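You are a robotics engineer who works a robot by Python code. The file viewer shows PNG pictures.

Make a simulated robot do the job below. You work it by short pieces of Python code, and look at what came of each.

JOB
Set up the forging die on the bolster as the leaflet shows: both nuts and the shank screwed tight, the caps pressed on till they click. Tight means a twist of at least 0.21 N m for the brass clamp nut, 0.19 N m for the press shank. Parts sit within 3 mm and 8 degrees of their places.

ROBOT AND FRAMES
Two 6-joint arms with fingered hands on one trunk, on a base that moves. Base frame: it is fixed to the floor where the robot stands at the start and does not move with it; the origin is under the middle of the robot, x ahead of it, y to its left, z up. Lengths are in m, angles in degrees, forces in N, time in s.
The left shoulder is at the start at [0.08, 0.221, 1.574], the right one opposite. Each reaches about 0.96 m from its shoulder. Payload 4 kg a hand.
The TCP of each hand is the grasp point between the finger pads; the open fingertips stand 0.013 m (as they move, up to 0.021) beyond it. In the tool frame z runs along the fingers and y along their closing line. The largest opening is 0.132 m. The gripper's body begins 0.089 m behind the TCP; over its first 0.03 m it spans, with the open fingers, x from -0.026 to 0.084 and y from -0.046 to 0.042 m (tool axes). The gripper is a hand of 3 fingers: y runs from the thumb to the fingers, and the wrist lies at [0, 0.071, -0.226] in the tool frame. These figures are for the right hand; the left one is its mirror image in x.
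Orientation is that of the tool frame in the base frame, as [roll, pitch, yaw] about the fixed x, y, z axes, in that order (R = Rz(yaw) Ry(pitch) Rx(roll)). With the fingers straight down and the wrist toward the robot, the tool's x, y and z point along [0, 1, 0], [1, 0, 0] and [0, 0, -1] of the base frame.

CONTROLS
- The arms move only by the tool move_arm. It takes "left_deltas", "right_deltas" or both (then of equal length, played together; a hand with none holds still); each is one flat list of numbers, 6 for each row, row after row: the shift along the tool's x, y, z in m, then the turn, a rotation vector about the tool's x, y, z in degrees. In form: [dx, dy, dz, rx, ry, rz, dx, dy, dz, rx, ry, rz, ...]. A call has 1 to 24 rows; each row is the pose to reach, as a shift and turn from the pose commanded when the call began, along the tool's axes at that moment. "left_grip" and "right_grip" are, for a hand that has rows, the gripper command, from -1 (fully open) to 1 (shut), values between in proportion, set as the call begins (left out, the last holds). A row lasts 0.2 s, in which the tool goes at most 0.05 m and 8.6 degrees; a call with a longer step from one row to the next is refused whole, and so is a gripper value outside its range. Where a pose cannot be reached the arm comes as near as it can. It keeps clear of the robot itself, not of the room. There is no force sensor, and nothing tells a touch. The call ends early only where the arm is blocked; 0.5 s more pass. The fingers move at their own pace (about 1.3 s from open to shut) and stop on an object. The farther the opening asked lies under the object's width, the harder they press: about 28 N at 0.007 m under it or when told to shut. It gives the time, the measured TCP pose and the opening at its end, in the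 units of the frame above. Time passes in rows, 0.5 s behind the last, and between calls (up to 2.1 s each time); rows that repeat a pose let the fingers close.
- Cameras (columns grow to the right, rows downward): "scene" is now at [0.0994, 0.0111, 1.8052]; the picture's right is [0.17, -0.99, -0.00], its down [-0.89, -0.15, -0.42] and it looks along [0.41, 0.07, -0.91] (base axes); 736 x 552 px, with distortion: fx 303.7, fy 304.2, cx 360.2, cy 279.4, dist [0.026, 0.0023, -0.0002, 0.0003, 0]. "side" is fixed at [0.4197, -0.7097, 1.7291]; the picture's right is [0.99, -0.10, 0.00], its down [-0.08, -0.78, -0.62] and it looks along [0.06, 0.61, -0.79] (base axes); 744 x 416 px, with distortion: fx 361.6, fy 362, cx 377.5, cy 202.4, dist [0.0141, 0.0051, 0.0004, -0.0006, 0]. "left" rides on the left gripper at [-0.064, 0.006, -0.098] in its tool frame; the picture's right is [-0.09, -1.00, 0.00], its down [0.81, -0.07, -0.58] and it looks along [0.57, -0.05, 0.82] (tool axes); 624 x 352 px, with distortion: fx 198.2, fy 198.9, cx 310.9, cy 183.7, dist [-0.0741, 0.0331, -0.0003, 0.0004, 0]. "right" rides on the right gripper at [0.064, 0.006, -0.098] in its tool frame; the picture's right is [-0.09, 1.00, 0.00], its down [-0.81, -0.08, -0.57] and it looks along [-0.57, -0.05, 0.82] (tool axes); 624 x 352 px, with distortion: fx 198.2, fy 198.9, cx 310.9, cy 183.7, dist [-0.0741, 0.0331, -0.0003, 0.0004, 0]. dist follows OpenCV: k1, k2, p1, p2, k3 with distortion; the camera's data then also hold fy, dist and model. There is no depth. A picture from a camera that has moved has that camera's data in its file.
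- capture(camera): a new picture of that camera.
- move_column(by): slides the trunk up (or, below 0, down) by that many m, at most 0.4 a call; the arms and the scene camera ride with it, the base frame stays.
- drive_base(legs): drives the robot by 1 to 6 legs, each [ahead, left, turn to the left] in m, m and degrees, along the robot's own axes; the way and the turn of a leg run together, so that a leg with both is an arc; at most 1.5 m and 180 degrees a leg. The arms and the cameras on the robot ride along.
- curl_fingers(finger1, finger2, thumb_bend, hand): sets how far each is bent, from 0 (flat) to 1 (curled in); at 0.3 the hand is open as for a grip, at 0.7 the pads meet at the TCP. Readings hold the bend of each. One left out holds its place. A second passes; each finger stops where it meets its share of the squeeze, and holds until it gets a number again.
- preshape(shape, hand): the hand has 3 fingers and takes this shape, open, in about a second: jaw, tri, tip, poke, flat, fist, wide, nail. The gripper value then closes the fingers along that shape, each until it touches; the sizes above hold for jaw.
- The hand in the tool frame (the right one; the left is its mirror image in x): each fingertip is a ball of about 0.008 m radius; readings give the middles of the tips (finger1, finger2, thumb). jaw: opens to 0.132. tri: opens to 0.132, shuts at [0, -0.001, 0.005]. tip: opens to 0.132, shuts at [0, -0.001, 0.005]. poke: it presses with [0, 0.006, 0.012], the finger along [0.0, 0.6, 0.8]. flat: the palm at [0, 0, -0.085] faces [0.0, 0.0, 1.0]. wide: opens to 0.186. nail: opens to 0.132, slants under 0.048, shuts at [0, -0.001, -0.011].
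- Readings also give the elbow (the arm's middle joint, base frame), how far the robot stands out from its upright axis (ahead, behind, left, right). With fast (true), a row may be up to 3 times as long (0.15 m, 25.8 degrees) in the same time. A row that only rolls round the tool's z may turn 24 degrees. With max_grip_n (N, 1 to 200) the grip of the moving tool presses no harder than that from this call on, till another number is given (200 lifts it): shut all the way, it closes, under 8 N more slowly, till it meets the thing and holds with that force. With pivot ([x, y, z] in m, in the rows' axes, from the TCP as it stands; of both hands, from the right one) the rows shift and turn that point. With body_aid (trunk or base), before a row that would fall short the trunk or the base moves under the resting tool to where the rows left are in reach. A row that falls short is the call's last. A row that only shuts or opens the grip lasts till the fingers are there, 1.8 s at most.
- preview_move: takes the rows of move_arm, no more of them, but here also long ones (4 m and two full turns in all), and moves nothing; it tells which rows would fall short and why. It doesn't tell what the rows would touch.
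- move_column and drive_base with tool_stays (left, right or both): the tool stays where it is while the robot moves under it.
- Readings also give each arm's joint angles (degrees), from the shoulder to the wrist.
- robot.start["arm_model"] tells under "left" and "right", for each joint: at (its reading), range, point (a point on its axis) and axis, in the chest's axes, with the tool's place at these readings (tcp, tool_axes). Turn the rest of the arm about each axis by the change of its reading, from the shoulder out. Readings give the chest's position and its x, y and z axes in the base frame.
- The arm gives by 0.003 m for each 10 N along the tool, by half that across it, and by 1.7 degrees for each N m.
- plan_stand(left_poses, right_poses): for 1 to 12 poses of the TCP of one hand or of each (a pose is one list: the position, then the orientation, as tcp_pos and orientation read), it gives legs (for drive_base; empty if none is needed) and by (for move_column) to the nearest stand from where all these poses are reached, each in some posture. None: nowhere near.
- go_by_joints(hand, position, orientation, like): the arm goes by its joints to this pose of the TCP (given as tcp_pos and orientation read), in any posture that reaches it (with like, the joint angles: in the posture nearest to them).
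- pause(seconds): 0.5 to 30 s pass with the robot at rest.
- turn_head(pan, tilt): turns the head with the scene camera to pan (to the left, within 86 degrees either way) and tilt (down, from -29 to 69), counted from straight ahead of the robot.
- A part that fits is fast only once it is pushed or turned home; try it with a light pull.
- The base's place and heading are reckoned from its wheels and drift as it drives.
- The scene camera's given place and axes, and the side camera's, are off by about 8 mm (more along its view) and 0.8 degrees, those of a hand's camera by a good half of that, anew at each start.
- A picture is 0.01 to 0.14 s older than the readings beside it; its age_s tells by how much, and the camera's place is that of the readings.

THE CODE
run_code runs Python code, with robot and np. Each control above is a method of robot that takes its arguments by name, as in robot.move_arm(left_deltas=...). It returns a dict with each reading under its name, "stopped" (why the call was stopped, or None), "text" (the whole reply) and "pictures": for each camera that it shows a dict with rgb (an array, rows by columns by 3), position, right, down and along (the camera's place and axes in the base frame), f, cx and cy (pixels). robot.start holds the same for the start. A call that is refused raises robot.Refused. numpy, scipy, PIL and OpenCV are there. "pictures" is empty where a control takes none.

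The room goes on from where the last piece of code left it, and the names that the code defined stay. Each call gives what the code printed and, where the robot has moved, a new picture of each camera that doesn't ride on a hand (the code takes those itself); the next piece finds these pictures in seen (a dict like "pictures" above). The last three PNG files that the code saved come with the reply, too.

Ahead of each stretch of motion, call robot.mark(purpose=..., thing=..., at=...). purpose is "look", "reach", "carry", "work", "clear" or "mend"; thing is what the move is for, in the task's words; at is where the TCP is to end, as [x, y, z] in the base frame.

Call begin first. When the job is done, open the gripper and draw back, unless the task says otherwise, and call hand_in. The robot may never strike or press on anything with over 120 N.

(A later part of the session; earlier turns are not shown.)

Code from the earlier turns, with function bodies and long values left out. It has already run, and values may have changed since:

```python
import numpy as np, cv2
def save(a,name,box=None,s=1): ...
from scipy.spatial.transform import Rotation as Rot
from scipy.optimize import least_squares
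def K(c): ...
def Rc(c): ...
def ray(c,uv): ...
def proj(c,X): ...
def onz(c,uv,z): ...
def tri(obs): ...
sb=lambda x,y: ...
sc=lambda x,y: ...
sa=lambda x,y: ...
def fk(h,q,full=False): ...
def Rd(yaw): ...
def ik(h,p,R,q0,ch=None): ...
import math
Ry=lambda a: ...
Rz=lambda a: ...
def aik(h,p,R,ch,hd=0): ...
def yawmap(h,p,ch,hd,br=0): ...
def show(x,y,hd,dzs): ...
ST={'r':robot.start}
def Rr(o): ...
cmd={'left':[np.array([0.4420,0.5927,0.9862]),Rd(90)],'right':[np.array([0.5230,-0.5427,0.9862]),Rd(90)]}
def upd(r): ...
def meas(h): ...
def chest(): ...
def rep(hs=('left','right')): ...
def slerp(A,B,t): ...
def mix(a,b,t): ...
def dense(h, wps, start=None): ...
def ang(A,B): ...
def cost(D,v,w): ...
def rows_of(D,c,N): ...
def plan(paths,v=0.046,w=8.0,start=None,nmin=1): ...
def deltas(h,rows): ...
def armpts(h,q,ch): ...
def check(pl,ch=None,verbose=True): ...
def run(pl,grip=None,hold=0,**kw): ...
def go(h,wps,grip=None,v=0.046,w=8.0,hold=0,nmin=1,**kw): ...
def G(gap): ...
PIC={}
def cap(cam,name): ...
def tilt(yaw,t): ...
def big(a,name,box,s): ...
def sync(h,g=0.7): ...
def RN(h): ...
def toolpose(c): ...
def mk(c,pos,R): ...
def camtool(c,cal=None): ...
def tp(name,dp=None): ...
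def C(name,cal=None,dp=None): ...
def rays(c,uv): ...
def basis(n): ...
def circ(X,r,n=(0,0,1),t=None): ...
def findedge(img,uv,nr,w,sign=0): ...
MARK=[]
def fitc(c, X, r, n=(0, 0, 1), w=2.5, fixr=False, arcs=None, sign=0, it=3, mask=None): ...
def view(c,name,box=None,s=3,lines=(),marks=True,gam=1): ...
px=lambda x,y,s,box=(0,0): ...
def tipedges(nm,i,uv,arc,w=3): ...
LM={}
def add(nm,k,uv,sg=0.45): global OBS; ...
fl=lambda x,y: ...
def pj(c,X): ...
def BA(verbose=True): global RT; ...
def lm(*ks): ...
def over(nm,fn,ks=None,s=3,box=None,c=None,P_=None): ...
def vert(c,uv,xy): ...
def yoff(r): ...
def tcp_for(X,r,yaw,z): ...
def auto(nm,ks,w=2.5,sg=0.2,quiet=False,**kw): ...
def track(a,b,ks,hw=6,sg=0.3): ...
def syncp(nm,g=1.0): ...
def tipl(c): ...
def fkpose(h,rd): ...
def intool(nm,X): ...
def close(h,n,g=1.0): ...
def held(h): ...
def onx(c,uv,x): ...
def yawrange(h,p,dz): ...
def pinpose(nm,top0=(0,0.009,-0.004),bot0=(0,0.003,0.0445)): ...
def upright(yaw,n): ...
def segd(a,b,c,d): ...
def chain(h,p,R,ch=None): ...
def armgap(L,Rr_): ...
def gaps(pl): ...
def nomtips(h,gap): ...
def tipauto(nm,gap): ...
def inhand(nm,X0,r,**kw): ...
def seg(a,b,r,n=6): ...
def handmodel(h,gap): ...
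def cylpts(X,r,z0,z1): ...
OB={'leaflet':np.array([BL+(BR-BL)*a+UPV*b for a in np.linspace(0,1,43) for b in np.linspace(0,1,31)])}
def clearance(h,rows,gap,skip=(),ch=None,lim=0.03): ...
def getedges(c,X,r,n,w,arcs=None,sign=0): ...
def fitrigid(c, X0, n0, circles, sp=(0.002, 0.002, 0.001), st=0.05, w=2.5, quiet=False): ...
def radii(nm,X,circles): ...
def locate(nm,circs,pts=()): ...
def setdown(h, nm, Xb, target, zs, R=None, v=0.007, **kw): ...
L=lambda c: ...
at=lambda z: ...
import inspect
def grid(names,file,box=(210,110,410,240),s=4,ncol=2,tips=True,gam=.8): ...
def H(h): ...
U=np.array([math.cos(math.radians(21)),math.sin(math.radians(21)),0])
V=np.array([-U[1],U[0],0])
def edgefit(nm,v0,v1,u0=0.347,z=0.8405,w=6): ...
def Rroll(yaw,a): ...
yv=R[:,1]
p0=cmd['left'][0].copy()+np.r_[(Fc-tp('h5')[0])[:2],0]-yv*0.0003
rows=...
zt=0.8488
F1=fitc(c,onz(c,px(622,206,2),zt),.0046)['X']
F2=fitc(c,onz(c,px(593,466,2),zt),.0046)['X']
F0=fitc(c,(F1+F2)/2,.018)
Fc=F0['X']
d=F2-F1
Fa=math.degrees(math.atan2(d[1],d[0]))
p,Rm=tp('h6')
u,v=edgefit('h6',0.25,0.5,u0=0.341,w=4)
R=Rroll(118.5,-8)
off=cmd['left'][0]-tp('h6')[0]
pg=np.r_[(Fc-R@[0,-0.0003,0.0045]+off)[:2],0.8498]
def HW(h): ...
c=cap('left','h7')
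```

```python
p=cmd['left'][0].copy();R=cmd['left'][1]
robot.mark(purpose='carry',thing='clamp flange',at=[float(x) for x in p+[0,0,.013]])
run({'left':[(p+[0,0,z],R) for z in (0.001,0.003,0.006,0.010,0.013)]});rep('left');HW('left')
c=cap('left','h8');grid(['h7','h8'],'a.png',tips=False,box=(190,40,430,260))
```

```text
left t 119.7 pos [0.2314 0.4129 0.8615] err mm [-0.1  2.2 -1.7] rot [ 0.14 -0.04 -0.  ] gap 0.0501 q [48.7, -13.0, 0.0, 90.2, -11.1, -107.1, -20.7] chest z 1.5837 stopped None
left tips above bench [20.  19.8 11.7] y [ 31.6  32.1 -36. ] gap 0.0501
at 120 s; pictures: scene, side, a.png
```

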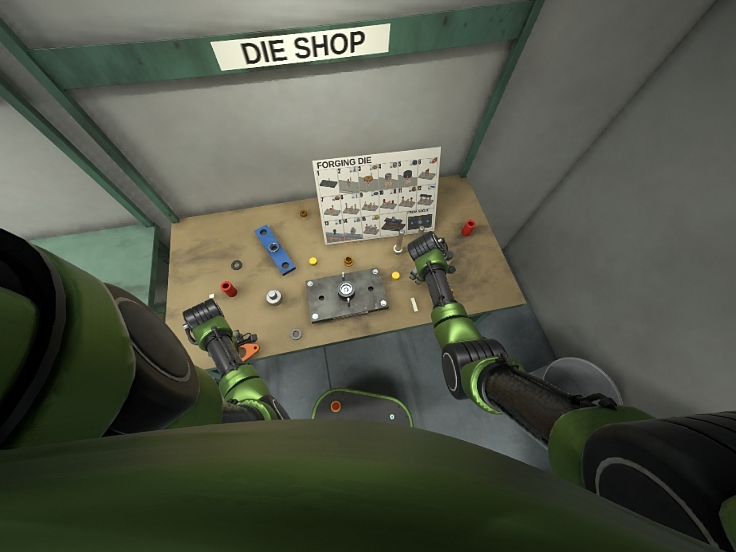

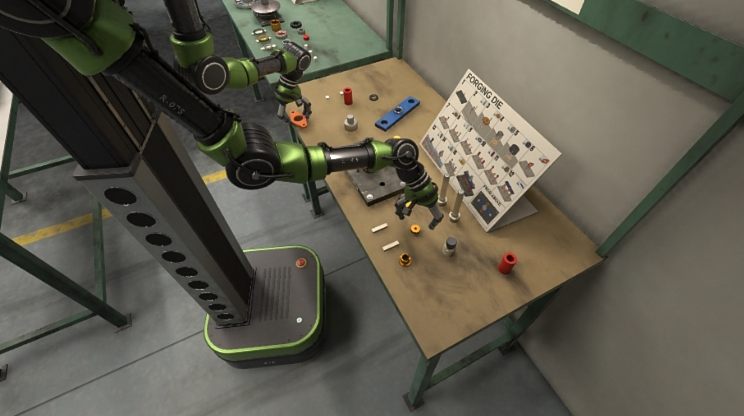

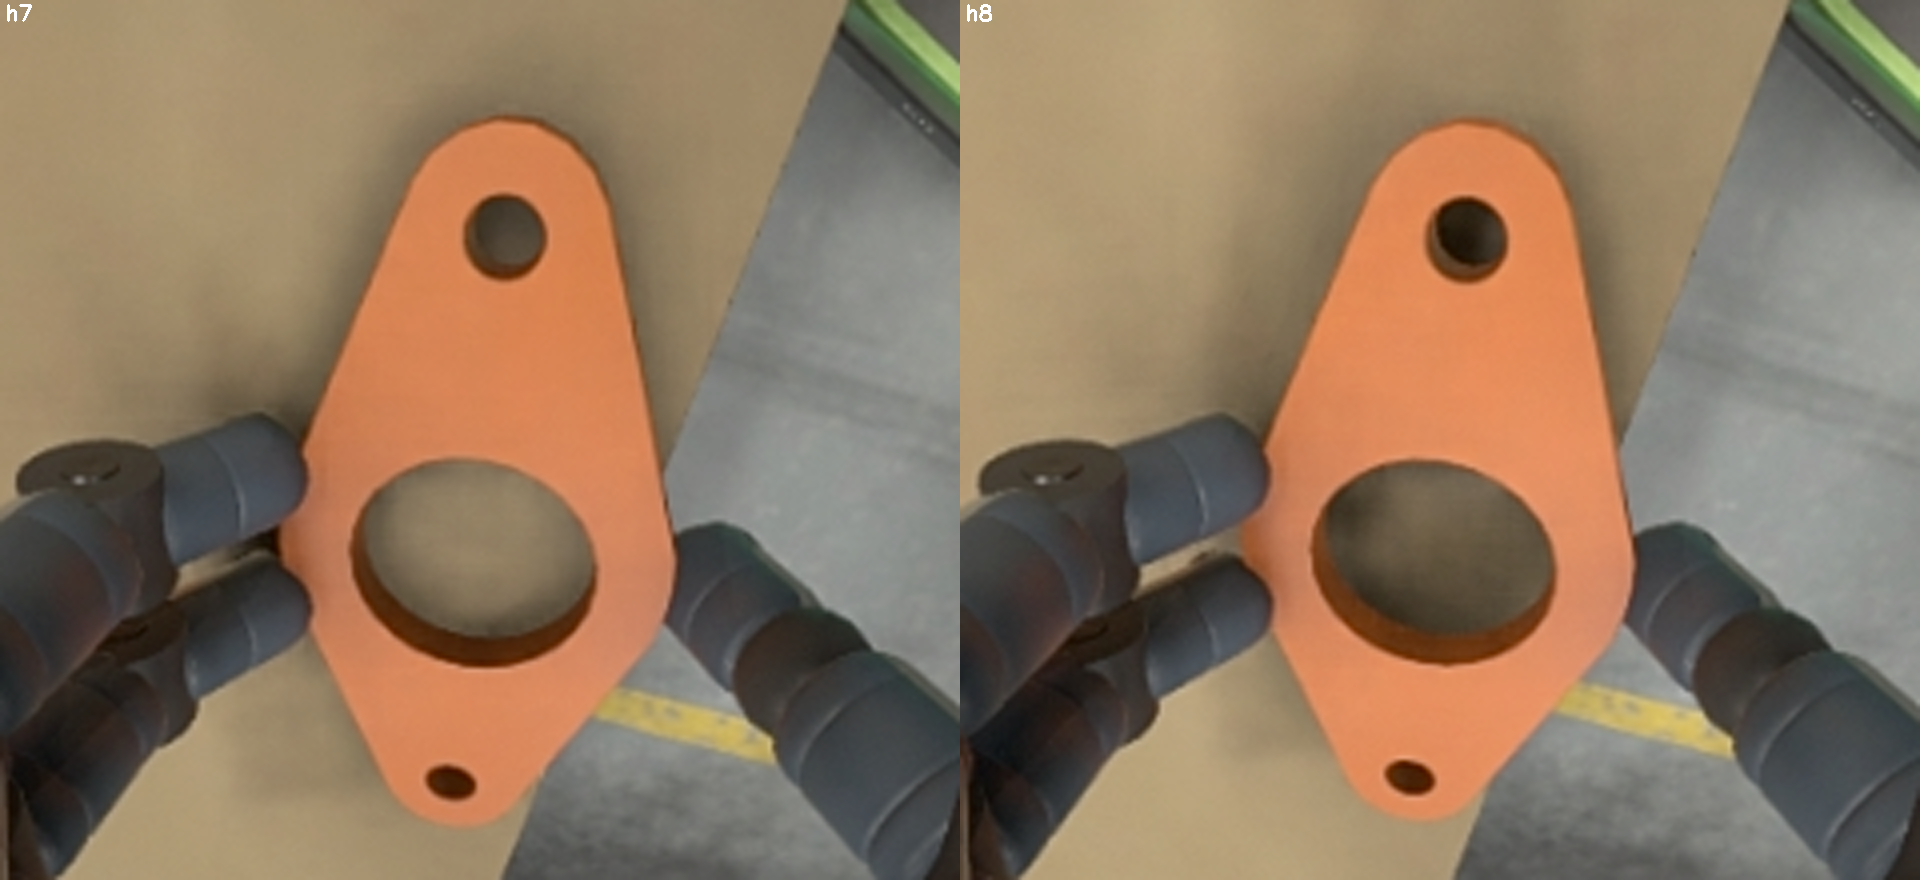

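```python
def fit6(c,X0,R0,circles,sp=.003,st=.06,w=3,quiet=False,its=4):
    # circles: (centre in part frame, radius, arcs); part z up
    X0=np.array(X0,float);x=np.zeros(6);sp=np.broadcast_to(sp,3);st=np.broadcast_to(st,3)
    un=lambda x:(X0+x[:3],R0@Rot.from_rotvec(x[3:]).as_matrix())
    def pts(X,R,o,r,t): return X+(np.array(o)+np.c_[r*np.cos(t),r*np.sin(t),0*t])@R.T
    for it in range(its):
        X,R=un(x);E=[]
        for o,r,ar in circles:
            t=np.linspace(0,2*np.pi,48,endpoint=False);uv=proj(c,pts(X,R,o,r,t));tg=proj(c,pts(X,R,o,r,t+.01))-uv;c0=proj(c,X+R@np.array(o))[0]
            nr=np.c_[tg[:,1],-tg[:,0]];nr/=np.linalg.norm(nr,axis=1)[:,None]
            e,ok,s_=findedge(c['rgb'],uv,nr,w if it==0 else 1.5,0)
            if ar:
                an=np.degrees(np.arctan2(*(uv-c0).T[::-1]));ok&=np.any([((an-f)%360)<=((g-f)%360) for f,g in ar],0)
            E.append((e[ok],t[ok],nr[ok]))
        def f(x):
            X,R=un(x);return np.concatenate([((pj(c,pts(X,R,o,r,t))-e)*nr).sum(1) for (o,r,ar),(e,t,nr) in zip(circles,E) if len(e)])
        g=lambda x:np.r_[np.sign(f(x))*np.sqrt(np.log1p((f(x)/.35)**2))*.45,x[:3]/sp,x[3:]/st]
        x=least_squares(g,x,x_scale=[1e-3]*3+[.02]*3).x
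    X,R=un(x)
    for (o,r,ar),(e,t,nr) in zip(circles,E): MARK.append((proj(c,pts(X,R,o,r,np.linspace(0,2*np.pi,60))),e))
    if not quiet: print('fit6 X',X.round(4),'turn',np.degrees(x[3:]).round(1),'med',round(float(np.median(np.abs(f(x)))),2))
    return X,R
FLC=[((0,0,0),.018,None),((.0459,0,0),.00463,None),((-.0459,0,0),.00463,None)]
c=C('h7');Rz=lambda a:Rot.from_euler('z',a,degrees=True).as_matrix()
X7,R7=fit6(c,Fc+[0.0005,0.0003,0],Rz(118.5),FLC,w=4);p,Rm=tp('h7');Xt,Rt=Rm.T@(X7-p),Rm.T@R7;MARK.clear()
Xt,Rt=fit6(camtool(PIC['h8']),Xt,Rt,FLC);view(PIC['h8'],'a.png',(200,50,420,270),4)
print(Xt,Rt.round(3))
print(LM['studNtop'],LM['studFtop'])
```

```text
fit6 X [0.2311 0.4122 0.8481] turn [-0.2 -0.2  0.2] med 0.1
fit6 X [0.0004 0.0002 0.0024] turn [ 0.4  1.1 -0.4] med 0.09
[0.0004 0.0002 0.0024] [[ 1.     0.003  0.018]
 [ 0.001 -0.989  0.145]
 [ 0.018 -0.145 -0.989]]
[0.4376 0.1077 0.9295] [0.5227 0.1408 0.9294]
at 120 s; pictures: a.png
```

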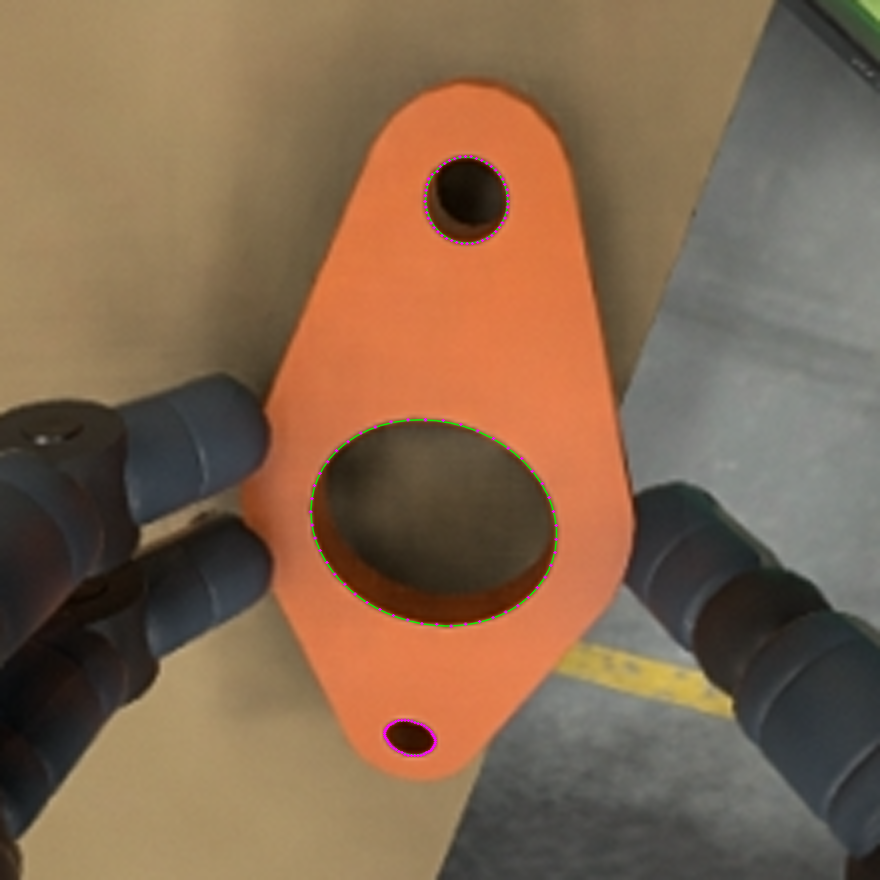

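```python
Sc=(LM['studNtop']+LM['studFtop'])/2;dS=LM['studFtop']-LM['studNtop'];Sa=math.degrees(math.atan2(dS[1],dS[0]))
def partpose(X,Rp,Xt,Rt):
    R=Rp@Rt.T;return (np.array(X,float)-R@Xt,R)
W=[partpose((0.28,0.40,0.872),Rz(108),Xt,Rt)+(0.03,0.55),partpose((0.345,0.31,0.918),Rz(72),Xt,Rt)+(0.05,1),partpose((0.435,0.185,0.948),Rz(34),Xt,Rt)+(0.04,1),partpose((Sc[0],Sc[1],0.9465),Rz(Sa),Xt,Rt)+(0,0.75)]
pl=plan({'left':W},v=0.028,w=7.0);ok=check(pl);print(gaps(pl),clearance('left',pl['left'],0.05,skip=('flange',)));print(list(OB))
```

```text
left 19 rows; margins [9, 7, 6, 4, 2, 1, -1, -1, -2, -1, 0, 1, 3, 5, 7, 9, 11, 13, 14] max jump 8 end q [ -18.    8.    0.   82.  -30. -101.  -71.] elbow z min 1.207
0.191 {'ringtop': 0.025, 'studNtop': 0.023}
['leaflet', 'pil1top', 'pil2top', 'redLtop', 'redRtop', 'punchtop', 'ringtop', 'bushR', 'bushF', 'shanktop', 'nutL', 'nutR', 'capL', 'capR', 'studNtop', 'studFtop']
at 120 s; pictures: none, as the robot has not moved
```

```python
import types
mine={'Rz','W','U','V','H','HW','grid','fit6','partpose','Rroll','edgefit','F1','F2','F0','Fc','Fa','Sc','Sa','dS','Xt','Rt','R7','X7','FLC','Rm','off','pg','yv','p0','p1','rows','pl','ok','d','u','v','pf','ch','o','R','p','c','r','t','s','h','e','f','k','nm','name','a','i','zt'}
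def gl(co):
    s=set(co.co_names)
    for k in co.co_consts:
        if isinstance(k,types.CodeType): s|=gl(k)
    return s
for n_,f_ in list(globals().items()):
    if isinstance(f_,types.FunctionType) and f_.__globals__ is globals():
        x=gl(f_.__code__)&mine
        if x: print(n_,x)
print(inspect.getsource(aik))
```

```text
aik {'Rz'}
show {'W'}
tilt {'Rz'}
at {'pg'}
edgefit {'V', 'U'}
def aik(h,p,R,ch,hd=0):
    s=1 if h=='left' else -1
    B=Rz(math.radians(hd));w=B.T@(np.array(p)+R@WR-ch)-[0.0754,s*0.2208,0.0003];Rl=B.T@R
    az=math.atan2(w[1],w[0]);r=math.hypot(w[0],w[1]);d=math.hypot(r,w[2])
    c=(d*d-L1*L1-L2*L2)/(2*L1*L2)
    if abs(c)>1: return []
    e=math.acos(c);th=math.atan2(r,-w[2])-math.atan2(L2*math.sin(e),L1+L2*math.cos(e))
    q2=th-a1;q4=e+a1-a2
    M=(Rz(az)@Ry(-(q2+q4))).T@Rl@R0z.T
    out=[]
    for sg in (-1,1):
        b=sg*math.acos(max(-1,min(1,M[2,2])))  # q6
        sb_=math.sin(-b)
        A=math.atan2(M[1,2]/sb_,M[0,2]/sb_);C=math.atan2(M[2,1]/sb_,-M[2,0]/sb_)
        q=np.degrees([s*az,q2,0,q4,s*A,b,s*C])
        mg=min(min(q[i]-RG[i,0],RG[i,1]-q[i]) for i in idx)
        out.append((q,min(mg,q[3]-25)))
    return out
at 120 s; pictures: none, as the robot has not moved
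```

```python
Rz=lambda a:Rot.from_euler('z',a).as_matrix()
Rzd=lambda a:Rot.from_euler('z',a,degrees=True).as_matrix()
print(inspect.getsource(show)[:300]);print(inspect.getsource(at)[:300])
o=aik('left',*cmd['left'],chest());print(o[0][0].round(1),ST['r']['left_joint angles'])
WP=[partpose((0.28,0.40,0.872),Rzd(108),Xt,Rt)+(0.03,0.55),partpose((0.345,0.31,0.918),Rzd(72),Xt,Rt)+(0.05,1),partpose((0.435,0.185,0.948),Rzd(34),Xt,Rt)+(0.04,1),partpose((Sc[0],Sc[1],0.9465),Rzd(Sa),Xt,Rt)+(0,0.75)]
pl=plan({'left':WP},v=0.028,w=7.0);ok=check(pl);print(gaps(pl),clearance('left',pl['left'],0.05,skip=('flange',)))
```

```text
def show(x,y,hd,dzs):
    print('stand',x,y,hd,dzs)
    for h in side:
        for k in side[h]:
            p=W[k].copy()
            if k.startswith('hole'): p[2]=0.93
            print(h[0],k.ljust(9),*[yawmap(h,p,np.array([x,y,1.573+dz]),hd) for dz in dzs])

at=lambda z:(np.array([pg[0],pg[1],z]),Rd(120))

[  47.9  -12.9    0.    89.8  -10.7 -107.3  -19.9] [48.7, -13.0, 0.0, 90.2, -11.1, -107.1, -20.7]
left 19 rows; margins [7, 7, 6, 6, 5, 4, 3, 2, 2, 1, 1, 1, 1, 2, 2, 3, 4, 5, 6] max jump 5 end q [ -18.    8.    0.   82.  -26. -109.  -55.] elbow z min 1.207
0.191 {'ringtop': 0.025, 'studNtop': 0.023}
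at 120 s; pictures: none, as the robot has not moved
```

```python
WP=[partpose((0.28,0.40,0.872),Rzd(104),Xt,Rt)+(0.03,0.55),partpose((0.345,0.31,0.918),Rzd(62),Xt,Rt)+(0.05,1),partpose((0.435,0.185,0.948),Rzd(30),Xt,Rt)+(0.04,1),partpose((Sc[0],Sc[1],0.9465),Rzd(Sa),Xt,Rt)+(0,0.75)]
pl=plan({'left':WP},v=0.028,w=7.0);assert check(pl)
robot.mark(purpose='carry',thing='clamp flange',at=[float(x) for x in WP[-1][0]])
run(pl);rep('left');HW('left')
c=cap('left','h9');view(c,'a.png',s=2,gam=.8)
```

```text
left 20 rows; margins [8, 7, 7, 7, 6, 6, 6, 5, 5, 5, 4, 4, 3, 3, 3, 4, 4, 5, 6, 6] max jump 5 end q [ -18.    8.    0.   82.  -26. -109.  -55.] elbow z min 1.207
left t 124.1 pos [0.4785 0.1248 0.9466] err mm [-1.1  0.2 -2.2] rot [ 0.41  0.19 -0.05] gap 0.0002 q [-18.2, 7.4, 0.0, 83.2, -26.4, -109.6, -54.8] chest z 1.5816 stopped None
left tips above bench [101.9 102.1 103.1] y [ 1.1  0.9 -3.4] gap 0.0002
at 124 s; pictures: scene, side, a.png
```

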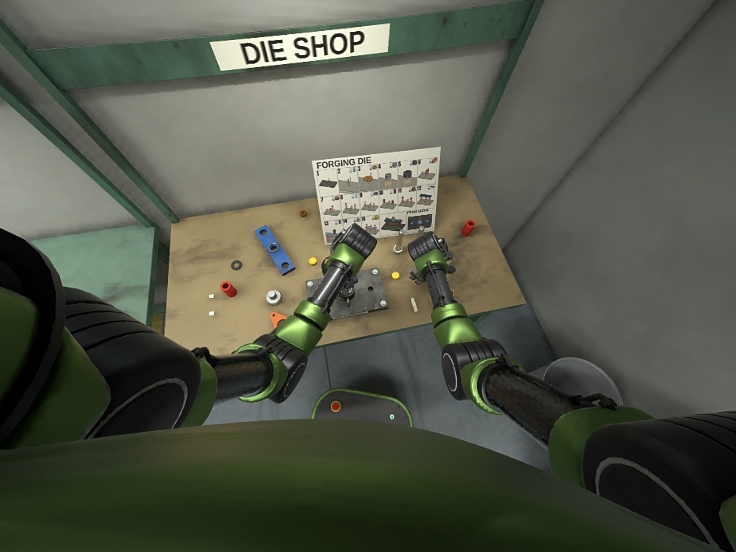

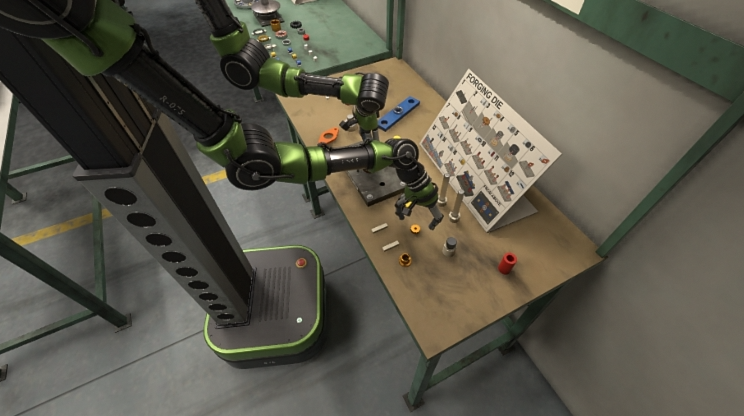

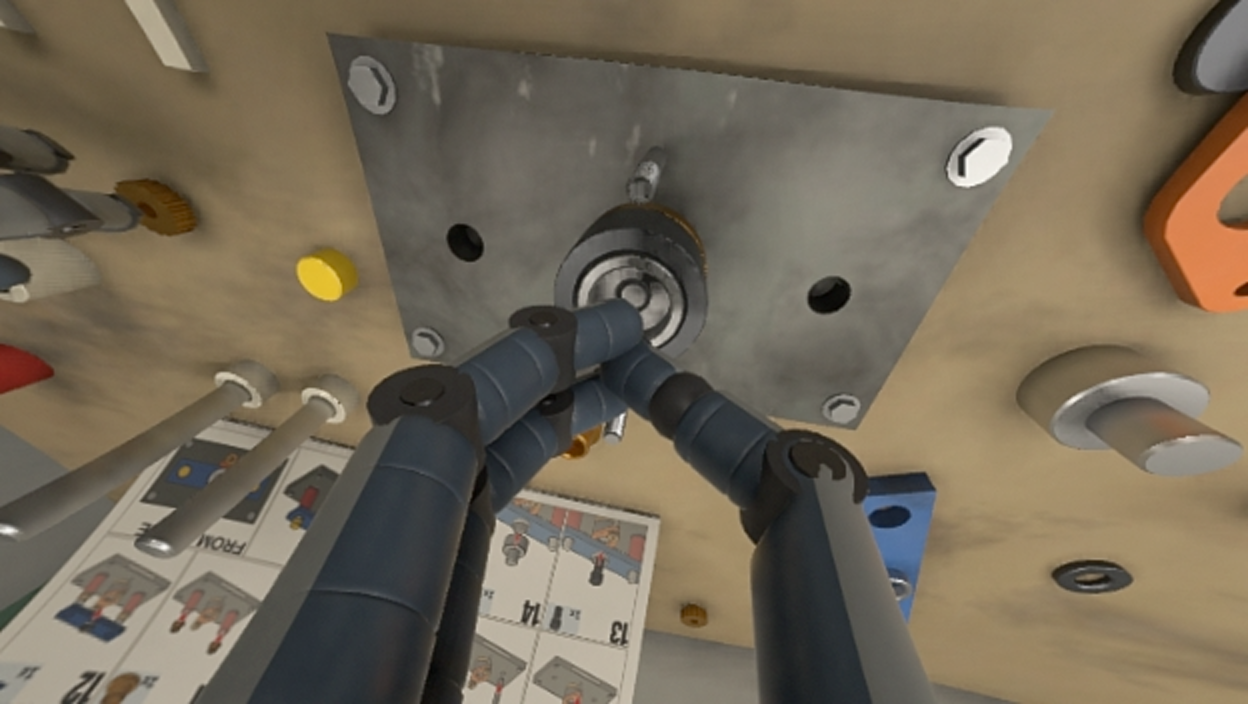

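```python
view(PIC['h9'],'a.png',(484,0,624,250),5,gam=.8)
c=cap('side','side3');view(c,'b.png',(290,95,410,175),10,gam=.9)
c=cap('scene','scene3');view(c,'c.png',(240,275,330,355),10,gam=.9)
```

```text
at 124 s; pictures: a.png, b.png, c.png
```

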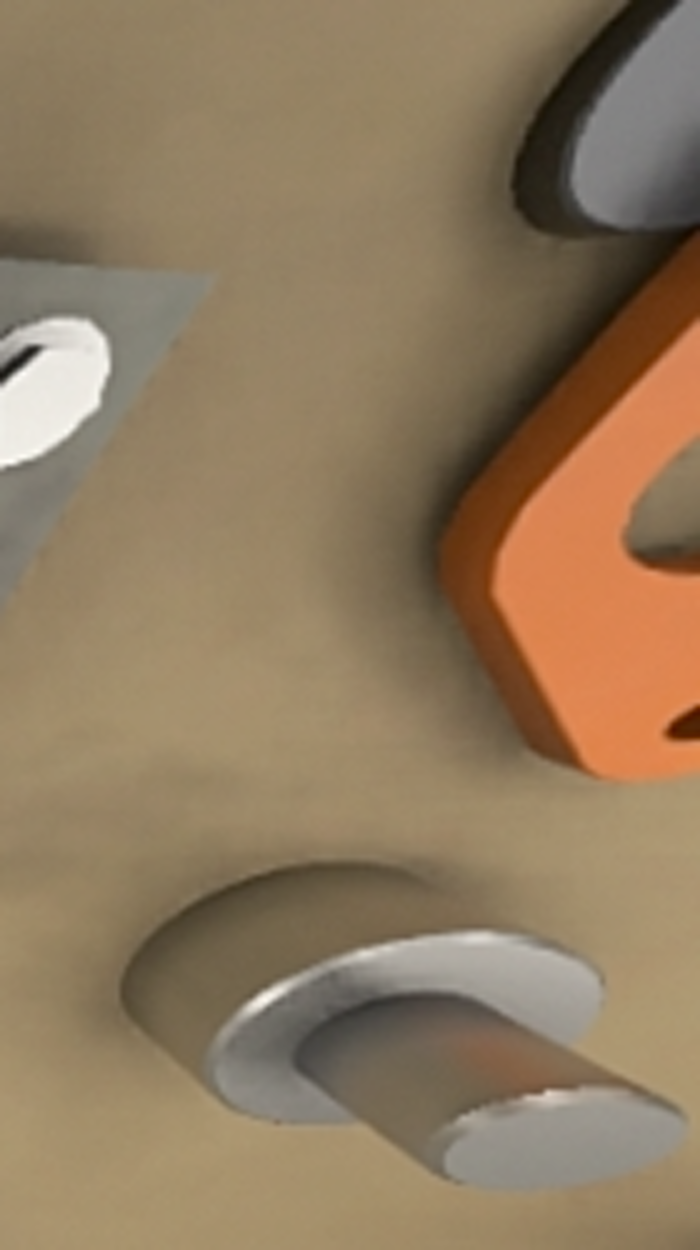

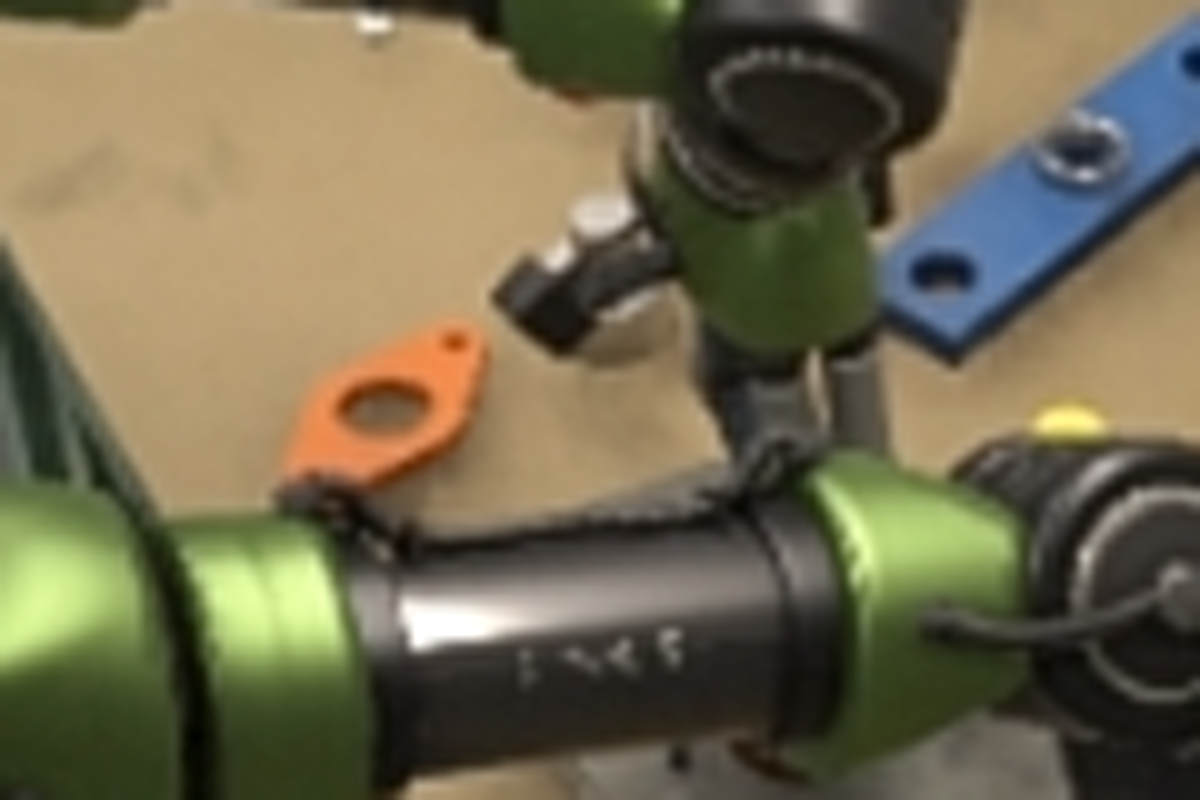

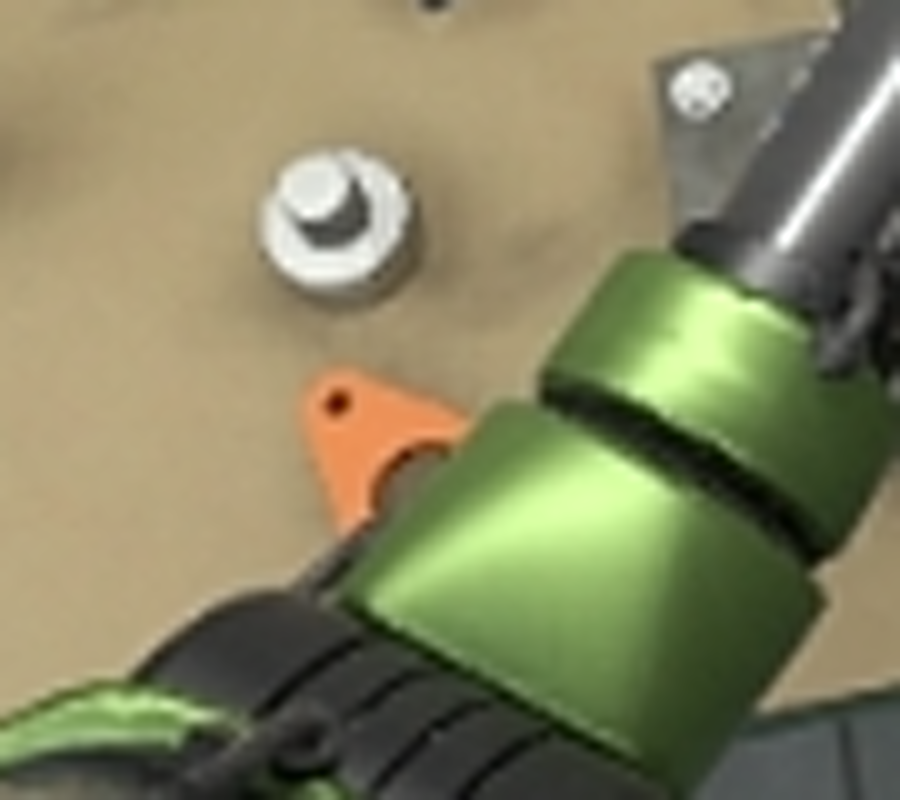

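```python
cs,cd,cl=C('scene3'),C('side3'),C('h9')
hs=px(337,402,10,(240,275));hd=px(455,341,10,(290,95));cdn=px(385,408,10,(290,95))
print('far hole scene',onz(cs,hs,0.849),'side',onz(cd,hd,0.849),'centre side',onz(cd,cdn,0.849),onz(cd,cdn,0.852))
print('shank',LM['shanktop'],'scene',onz(cs,px(315,188,10,(240,275)),0.894),'side',onz(cd,px(603,213,10,(290,95)),0.894))
print('washer',LM['washerN'])
def flout(X,R,dz=0):
    a=math.asin((.0287-.0116)/.0459);P=[]
    for cx,r,t0,t1 in [(.0459,.0116,-(math.pi/2-a),math.pi/2-a),(0,.0287,math.pi/2-a,math.pi/2+a),(-.0459,.0116,math.pi/2+a,1.5*math.pi-a),(0,.0287,1.5*math.pi-a,1.5*math.pi+a)]:
        for t in np.linspace(t0,t1,12): P.append([cx+r*math.cos(t),r*math.sin(t),dz])
    P.append(P[0]);P=np.array(P);P=np.vstack([np.linspace(P[i],P[i+1],6)[:-1] for i in range(len(P)-1)]+[P[-1:]])
    return np.array(X)+P@R.T
def fllines(c,X,R):
    return [proj(c,flout(X,R)),proj(c,flout(X,R,-.008))]+[proj(c,circ(X+R@np.array(o),r,R[:,2])) for o,r,_ in FLC]
A=onz(cd,hd,0.849);B=onz(cd,cdn,0.851);ya=math.degrees(math.atan2(*(A-B)[1::-1]));print(ya)
Xf,Rf=B,Rzd(ya)
view(cl,'a.png',(484,0,624,250),5,gam=.8,lines=fllines(cl,Xf,Rf)+[proj(cl,circ(LM['washerN'],.019))])
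```

```text
far hole scene [0.3694 0.3499 0.849 ] side [0.3688 0.3497 0.849 ] centre side [0.342  0.3149 0.849 ] [0.3422 0.3115 0.852 ]
shank [0.4276 0.3614 0.8931] scene [0.4265 0.3625 0.894 ] side [0.4277 0.3619 0.894 ]
washer [0.3196 0.2626 0.8454]
54.290060509021224
at 124 s; pictures: a.png
```

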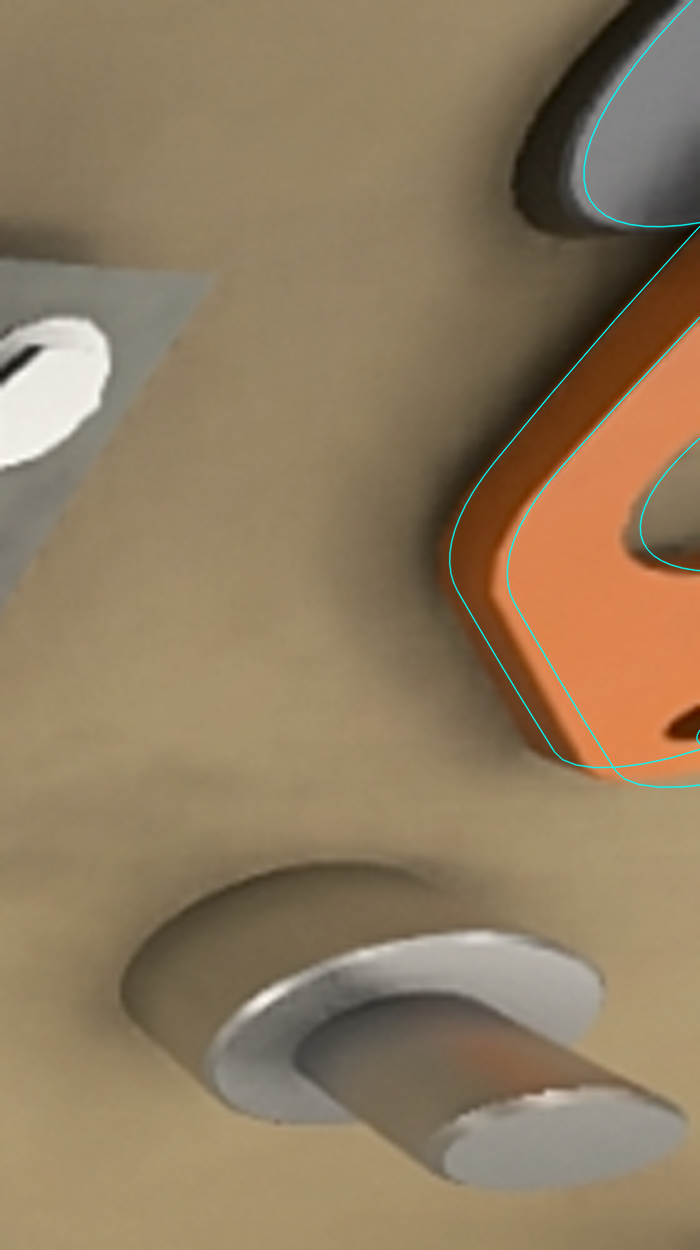

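```python
Xf=np.array([0.3425,0.3125,0.8515])
WP=[((0.44,0.185,0.945),Rd(26),0.04),((Xf[0]+0.004,Xf[1]-0.006,0.905),Rd(53),0.02),((Xf[0],Xf[1],0.878),Rd(53),0,0.6)]
pl=plan({'left':WP},v=0.046,w=8.0);assert check(pl);print(gaps(pl),clearance('left',pl['left'],0.07))
robot.mark(purpose='mend',thing='clamp flange',at=[float(x) for x in WP[-1][0]])
run(pl,{'left':G(0.068)});rep('left');HW('left')
c=cap('left','i1');view(C('i1'),'a.png',s=2,gam=.8)
```

```text
left 7 rows; margins [4, 1, 1, 1, 2, 6, 8] max jump 7 end q [   9.   -7.    0.   86.  -29. -107.  -47.] elbow z min 1.205
0.202 {'ringtop': 0.025, 'studNtop': 0.023}
left t 126.1 pos [0.342  0.3144 0.8774] err mm [-0.5  1.9 -0.6] rot [0.12 0.16 0.1 ] gap 0.0679 q [8.8, -7.0, 0.0, 85.8, -28.9, -107.0, -47.2] chest z 1.5827 stopped None
left tips above bench [31.3 31.1 32.8] y [ 41.3  42.3 -43.5] gap 0.0679
at 126 s; pictures: scene, side, a.png
```

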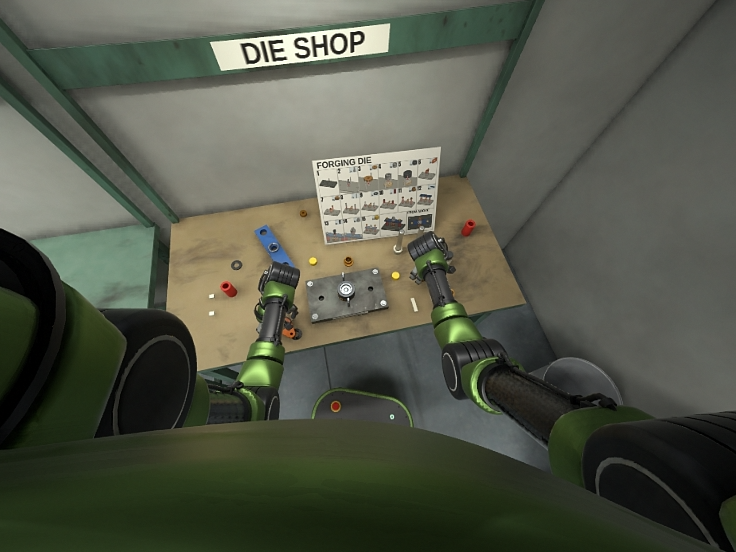

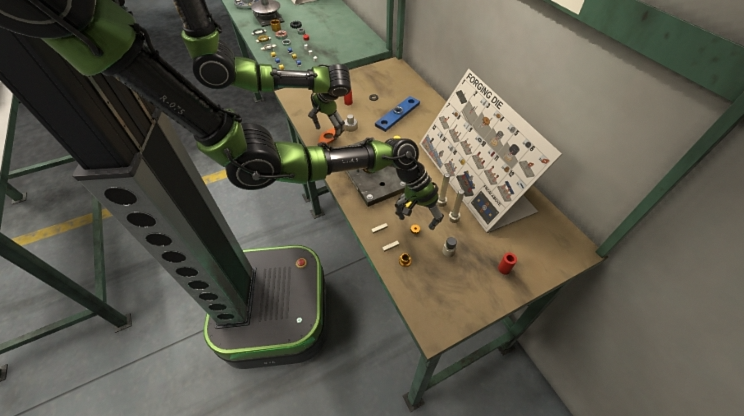

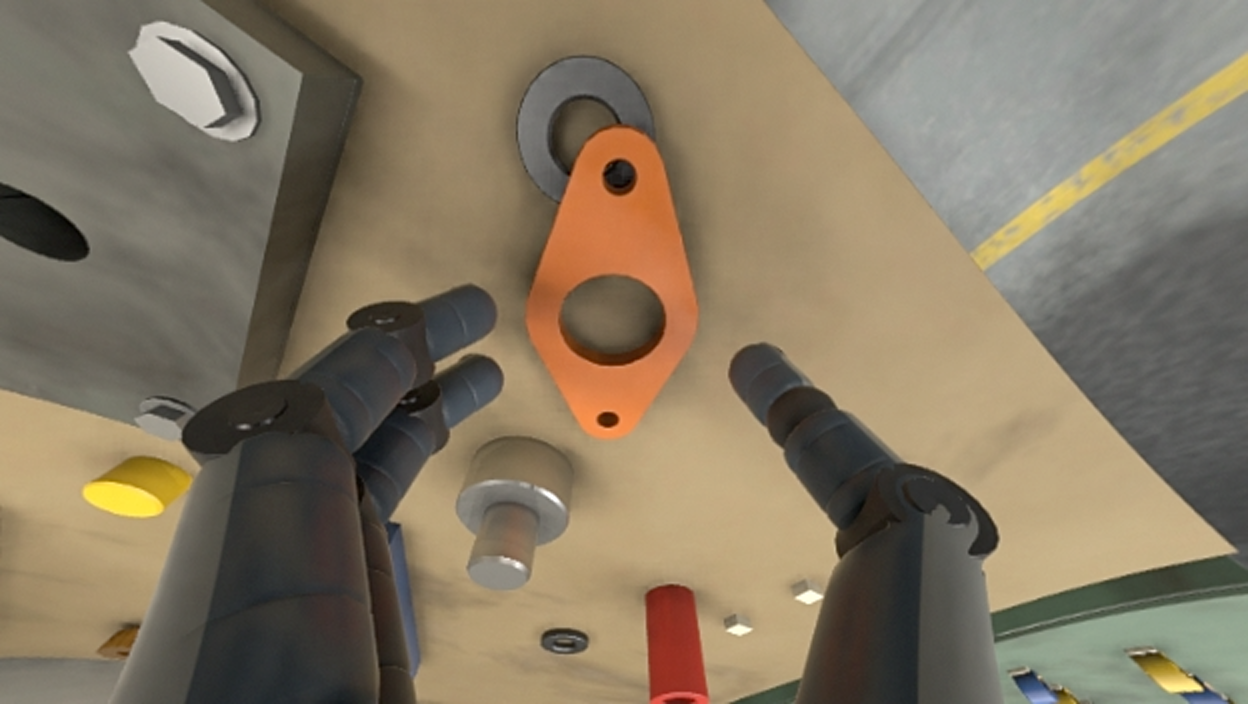

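```python
c=C('i1');A=onz(c,px(607,419,2),0.8495);B=onz(c,px(619,176,2),0.854);ya=math.degrees(math.atan2(*(A-B)[1::-1]));print(A,B,ya)
Xf,Rf=fit6(c,(A+B)/2,Rzd(ya)@Ry(math.radians(2.8)),FLC,w=3)
print(Rf.round(3),math.degrees(math.atan2(Rf[1,0],Rf[0,0])))
fw=fitc(c,LM['washerN'],.0198,arcs=[(130,350)]);print(fw);fw2=fitc(c,fw['X'],.0095,arcs=[(130,330)]);print(fw2)
view(c,'a.png',(230,15,390,235),5,gam=.8)
print('lowest point',flout(Xf,Rf,-.008)[:,2].min())
```

```text
[0.3694 0.3492 0.8495] [0.317  0.2739 0.854 ] 55.139222741054695
fit6 X [0.3432 0.3118 0.8522] turn [-1.4  0.4  0.1] med 0.11
[[ 0.569 -0.822  0.012]
 [ 0.82   0.569  0.061]
 [-0.057 -0.025  0.998]] 55.239227300392535
{'X': array([0.3205, 0.2626, 0.8454]), 'r': np.float64(0.01891378098524032), 'uv': array([293.1733,  69.8115]), 'med': 0.15267110549050592, 'n': 43}
{'X': array([0.3208, 0.2623, 0.8454]), 'r': np.float64(0.010711407232188578), 'uv': array([292.3605,  69.635 ]), 'med': 0.048741365108661706, 'n': 39}
lowest point 0.840862564986968
at 126 s; pictures: a.png
```

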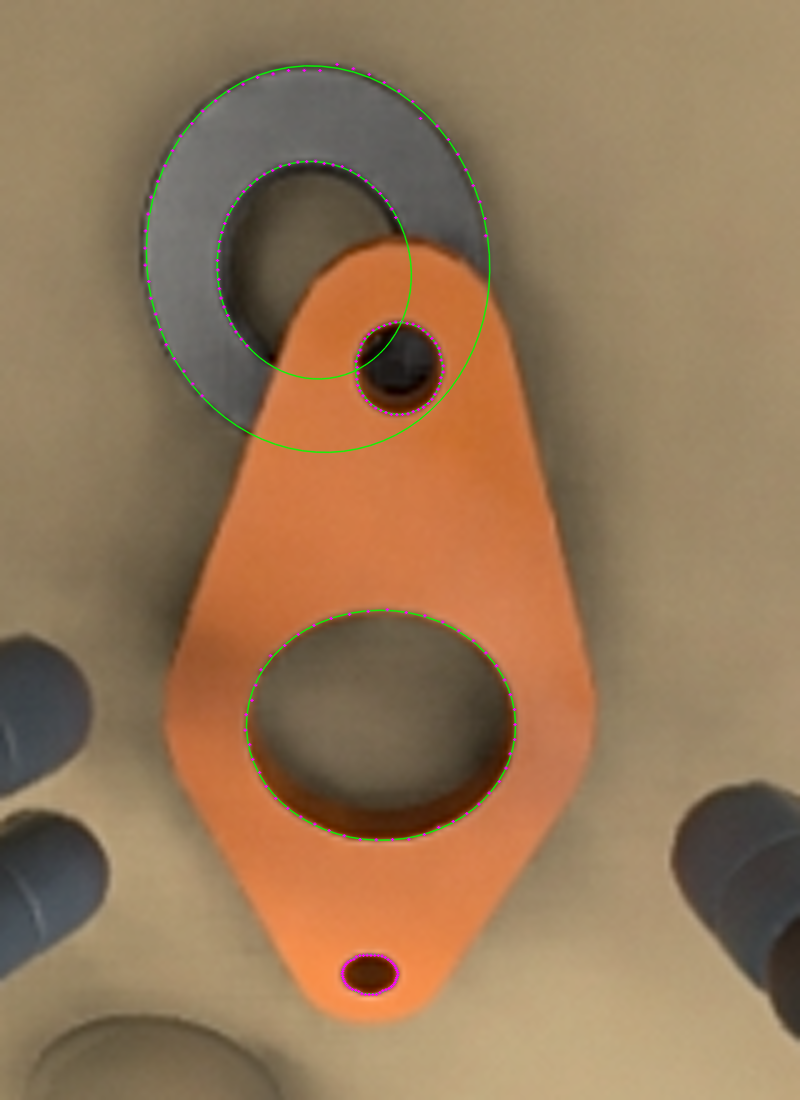

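```python
LM['washerN']=np.r_[(fw['X']+fw2['X'])[:2]/2,0.8457]
syncp('i1');R=Rd(55.2)
pg=np.r_[(Xf-Rf[:,2]*0.003-R@[0,-0.0005,0])[:2],0.8542]
robot.mark(purpose='reach',thing='clamp flange',at=[float(x) for x in pg])
go('left',[(pg+[0,0,.012],R,0.003),(pg,R,0,0.6)],v=0.012,grip=G(0.063));HW('left')
run({'left':[(pg,R)]},{'left':1.0},max_grip_n=14);HW('left')
run({'left':[(pg+[0,0,.0005],R)]*2});rep('left');HW('left')
c=cap('left','i2');grid(['i2'],'a.png',tips=False,box=(190,40,430,260),ncol=1)
```

```text
left t 127.1 pos [0.3431 0.3118 0.8535] err mm [-0.5  0.5 -0.7] rot [ 0.19 -0.25 -0.1 ] gap 0.062 q [8.8, -5.5, 0.0, 80.5, -27.4, -104.2, -43.3] chest z 1.5822 stopped None
left tips above bench [7.3 7.9 8.7] y [ 38.  40. -41.] gap 0.062
left tips above bench [7.4 7.9 9.2] y [ 34.3  32.8 -37.6] gap 0.0523
left t 128.7 pos [0.3443 0.3113 0.8548] err mm [ 0.7 -0.   0.1] rot [ 0.02 -0.14 -0.1 ] gap 0.0505 q [8.9, -5.3, 0.0, 80.3, -27.3, -104.2, -43.6] chest z 1.5821 stopped None
left tips above bench [8.8 8.9 9.7] y [ 32.9  32.3 -34. ] gap 0.0505
at 129 s; pictures: scene, side, a.png
```

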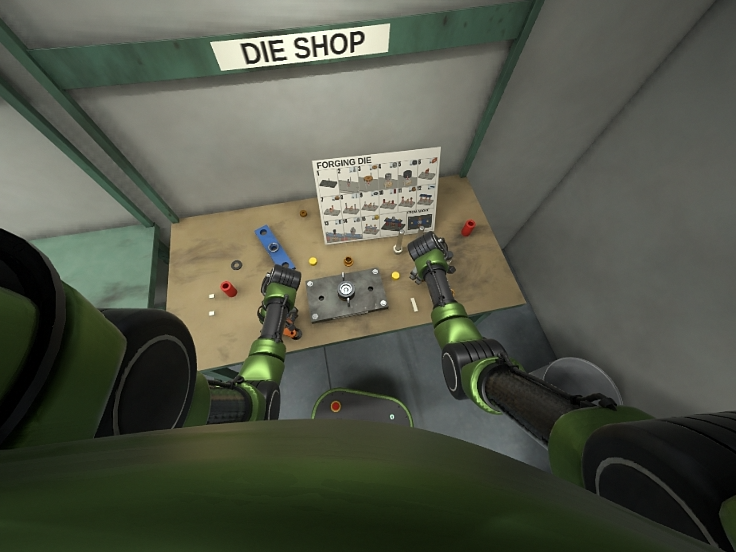

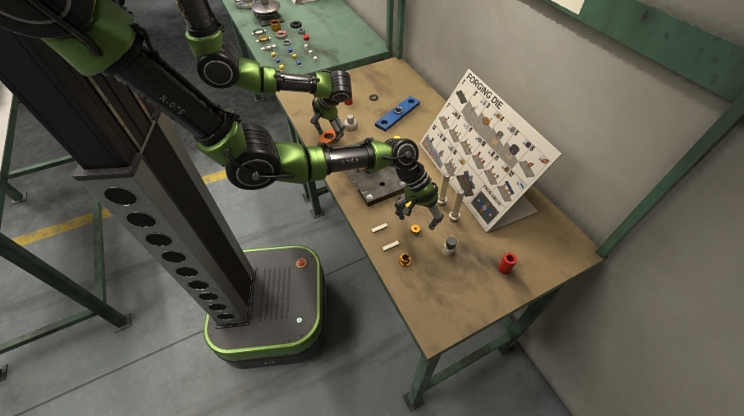

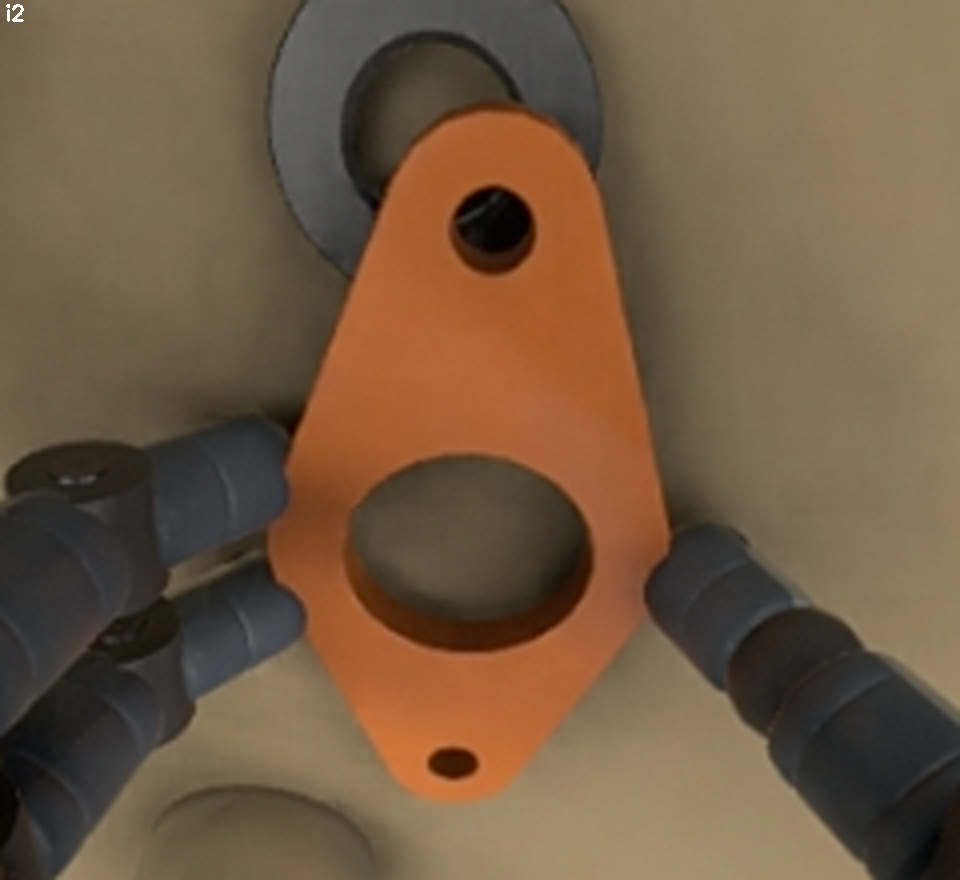

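```python
p,Rm=tp('i2');Xt,Rt=fit6(camtool(PIC['i2']),Rm.T@(Xf-p),Rm.T@Rf,FLC,w=4);MARK.clear()
def edgemargin(Xt,Rt,h='left'):
    t=np.array(ST['r'][h+'_fingertips']);print('tips in part frame mm',(((t-Xt)@Rt)*1e3).round(1).tolist())
edgemargin(Xt,Rt)
p=cmd['left'][0].copy();R=cmd['left'][1]
robot.mark(purpose='carry',thing='clamp flange',at=[float(x) for x in p+[0,0,.014]])
run({'left':[(p+[0,0,z],R) for z in (0.0015,0.005,0.010,0.014)]});rep('left');HW('left')
c=cap('left','i3');Xt2,Rt2=fit6(camtool(c),Xt,Rt,FLC,w=4);edgemargin(Xt2,Rt2);MARK.clear()
grid(['i2','i3'],'a.png',tips=False,box=(190,40,430,260))
```

```text
fit6 X [-0.001   0.0008  0.0024] turn [1.4 0.2 1. ] med 0.08
tips in part frame mm [[-11.0, -31.9, -3.2], [12.4, -31.8, -1.7], [2.2, 34.8, -1.5]]
left t 130.0 pos [0.3434 0.3122 0.8687] err mm [-0.2  0.9  0. ] rot [ 0.   0.  -0.1] gap 0.0505 q [8.8, -6.1, 0.0, 83.6, -27.7, -106.7, -44.7] chest z 1.5821 stopped None
left tips above bench [22.7 22.7 23.7] y [ 32.9  32.3 -34. ] gap 0.0505
fit6 X [-0.0011  0.0008  0.0024] turn [ 0. -0.  0.] med 0.08
tips in part frame mm [[-11.0, -31.9, -3.2], [12.5, -31.8, -1.7], [2.3, 34.7, -1.6]]
at 130 s; pictures: scene, side, a.png
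```

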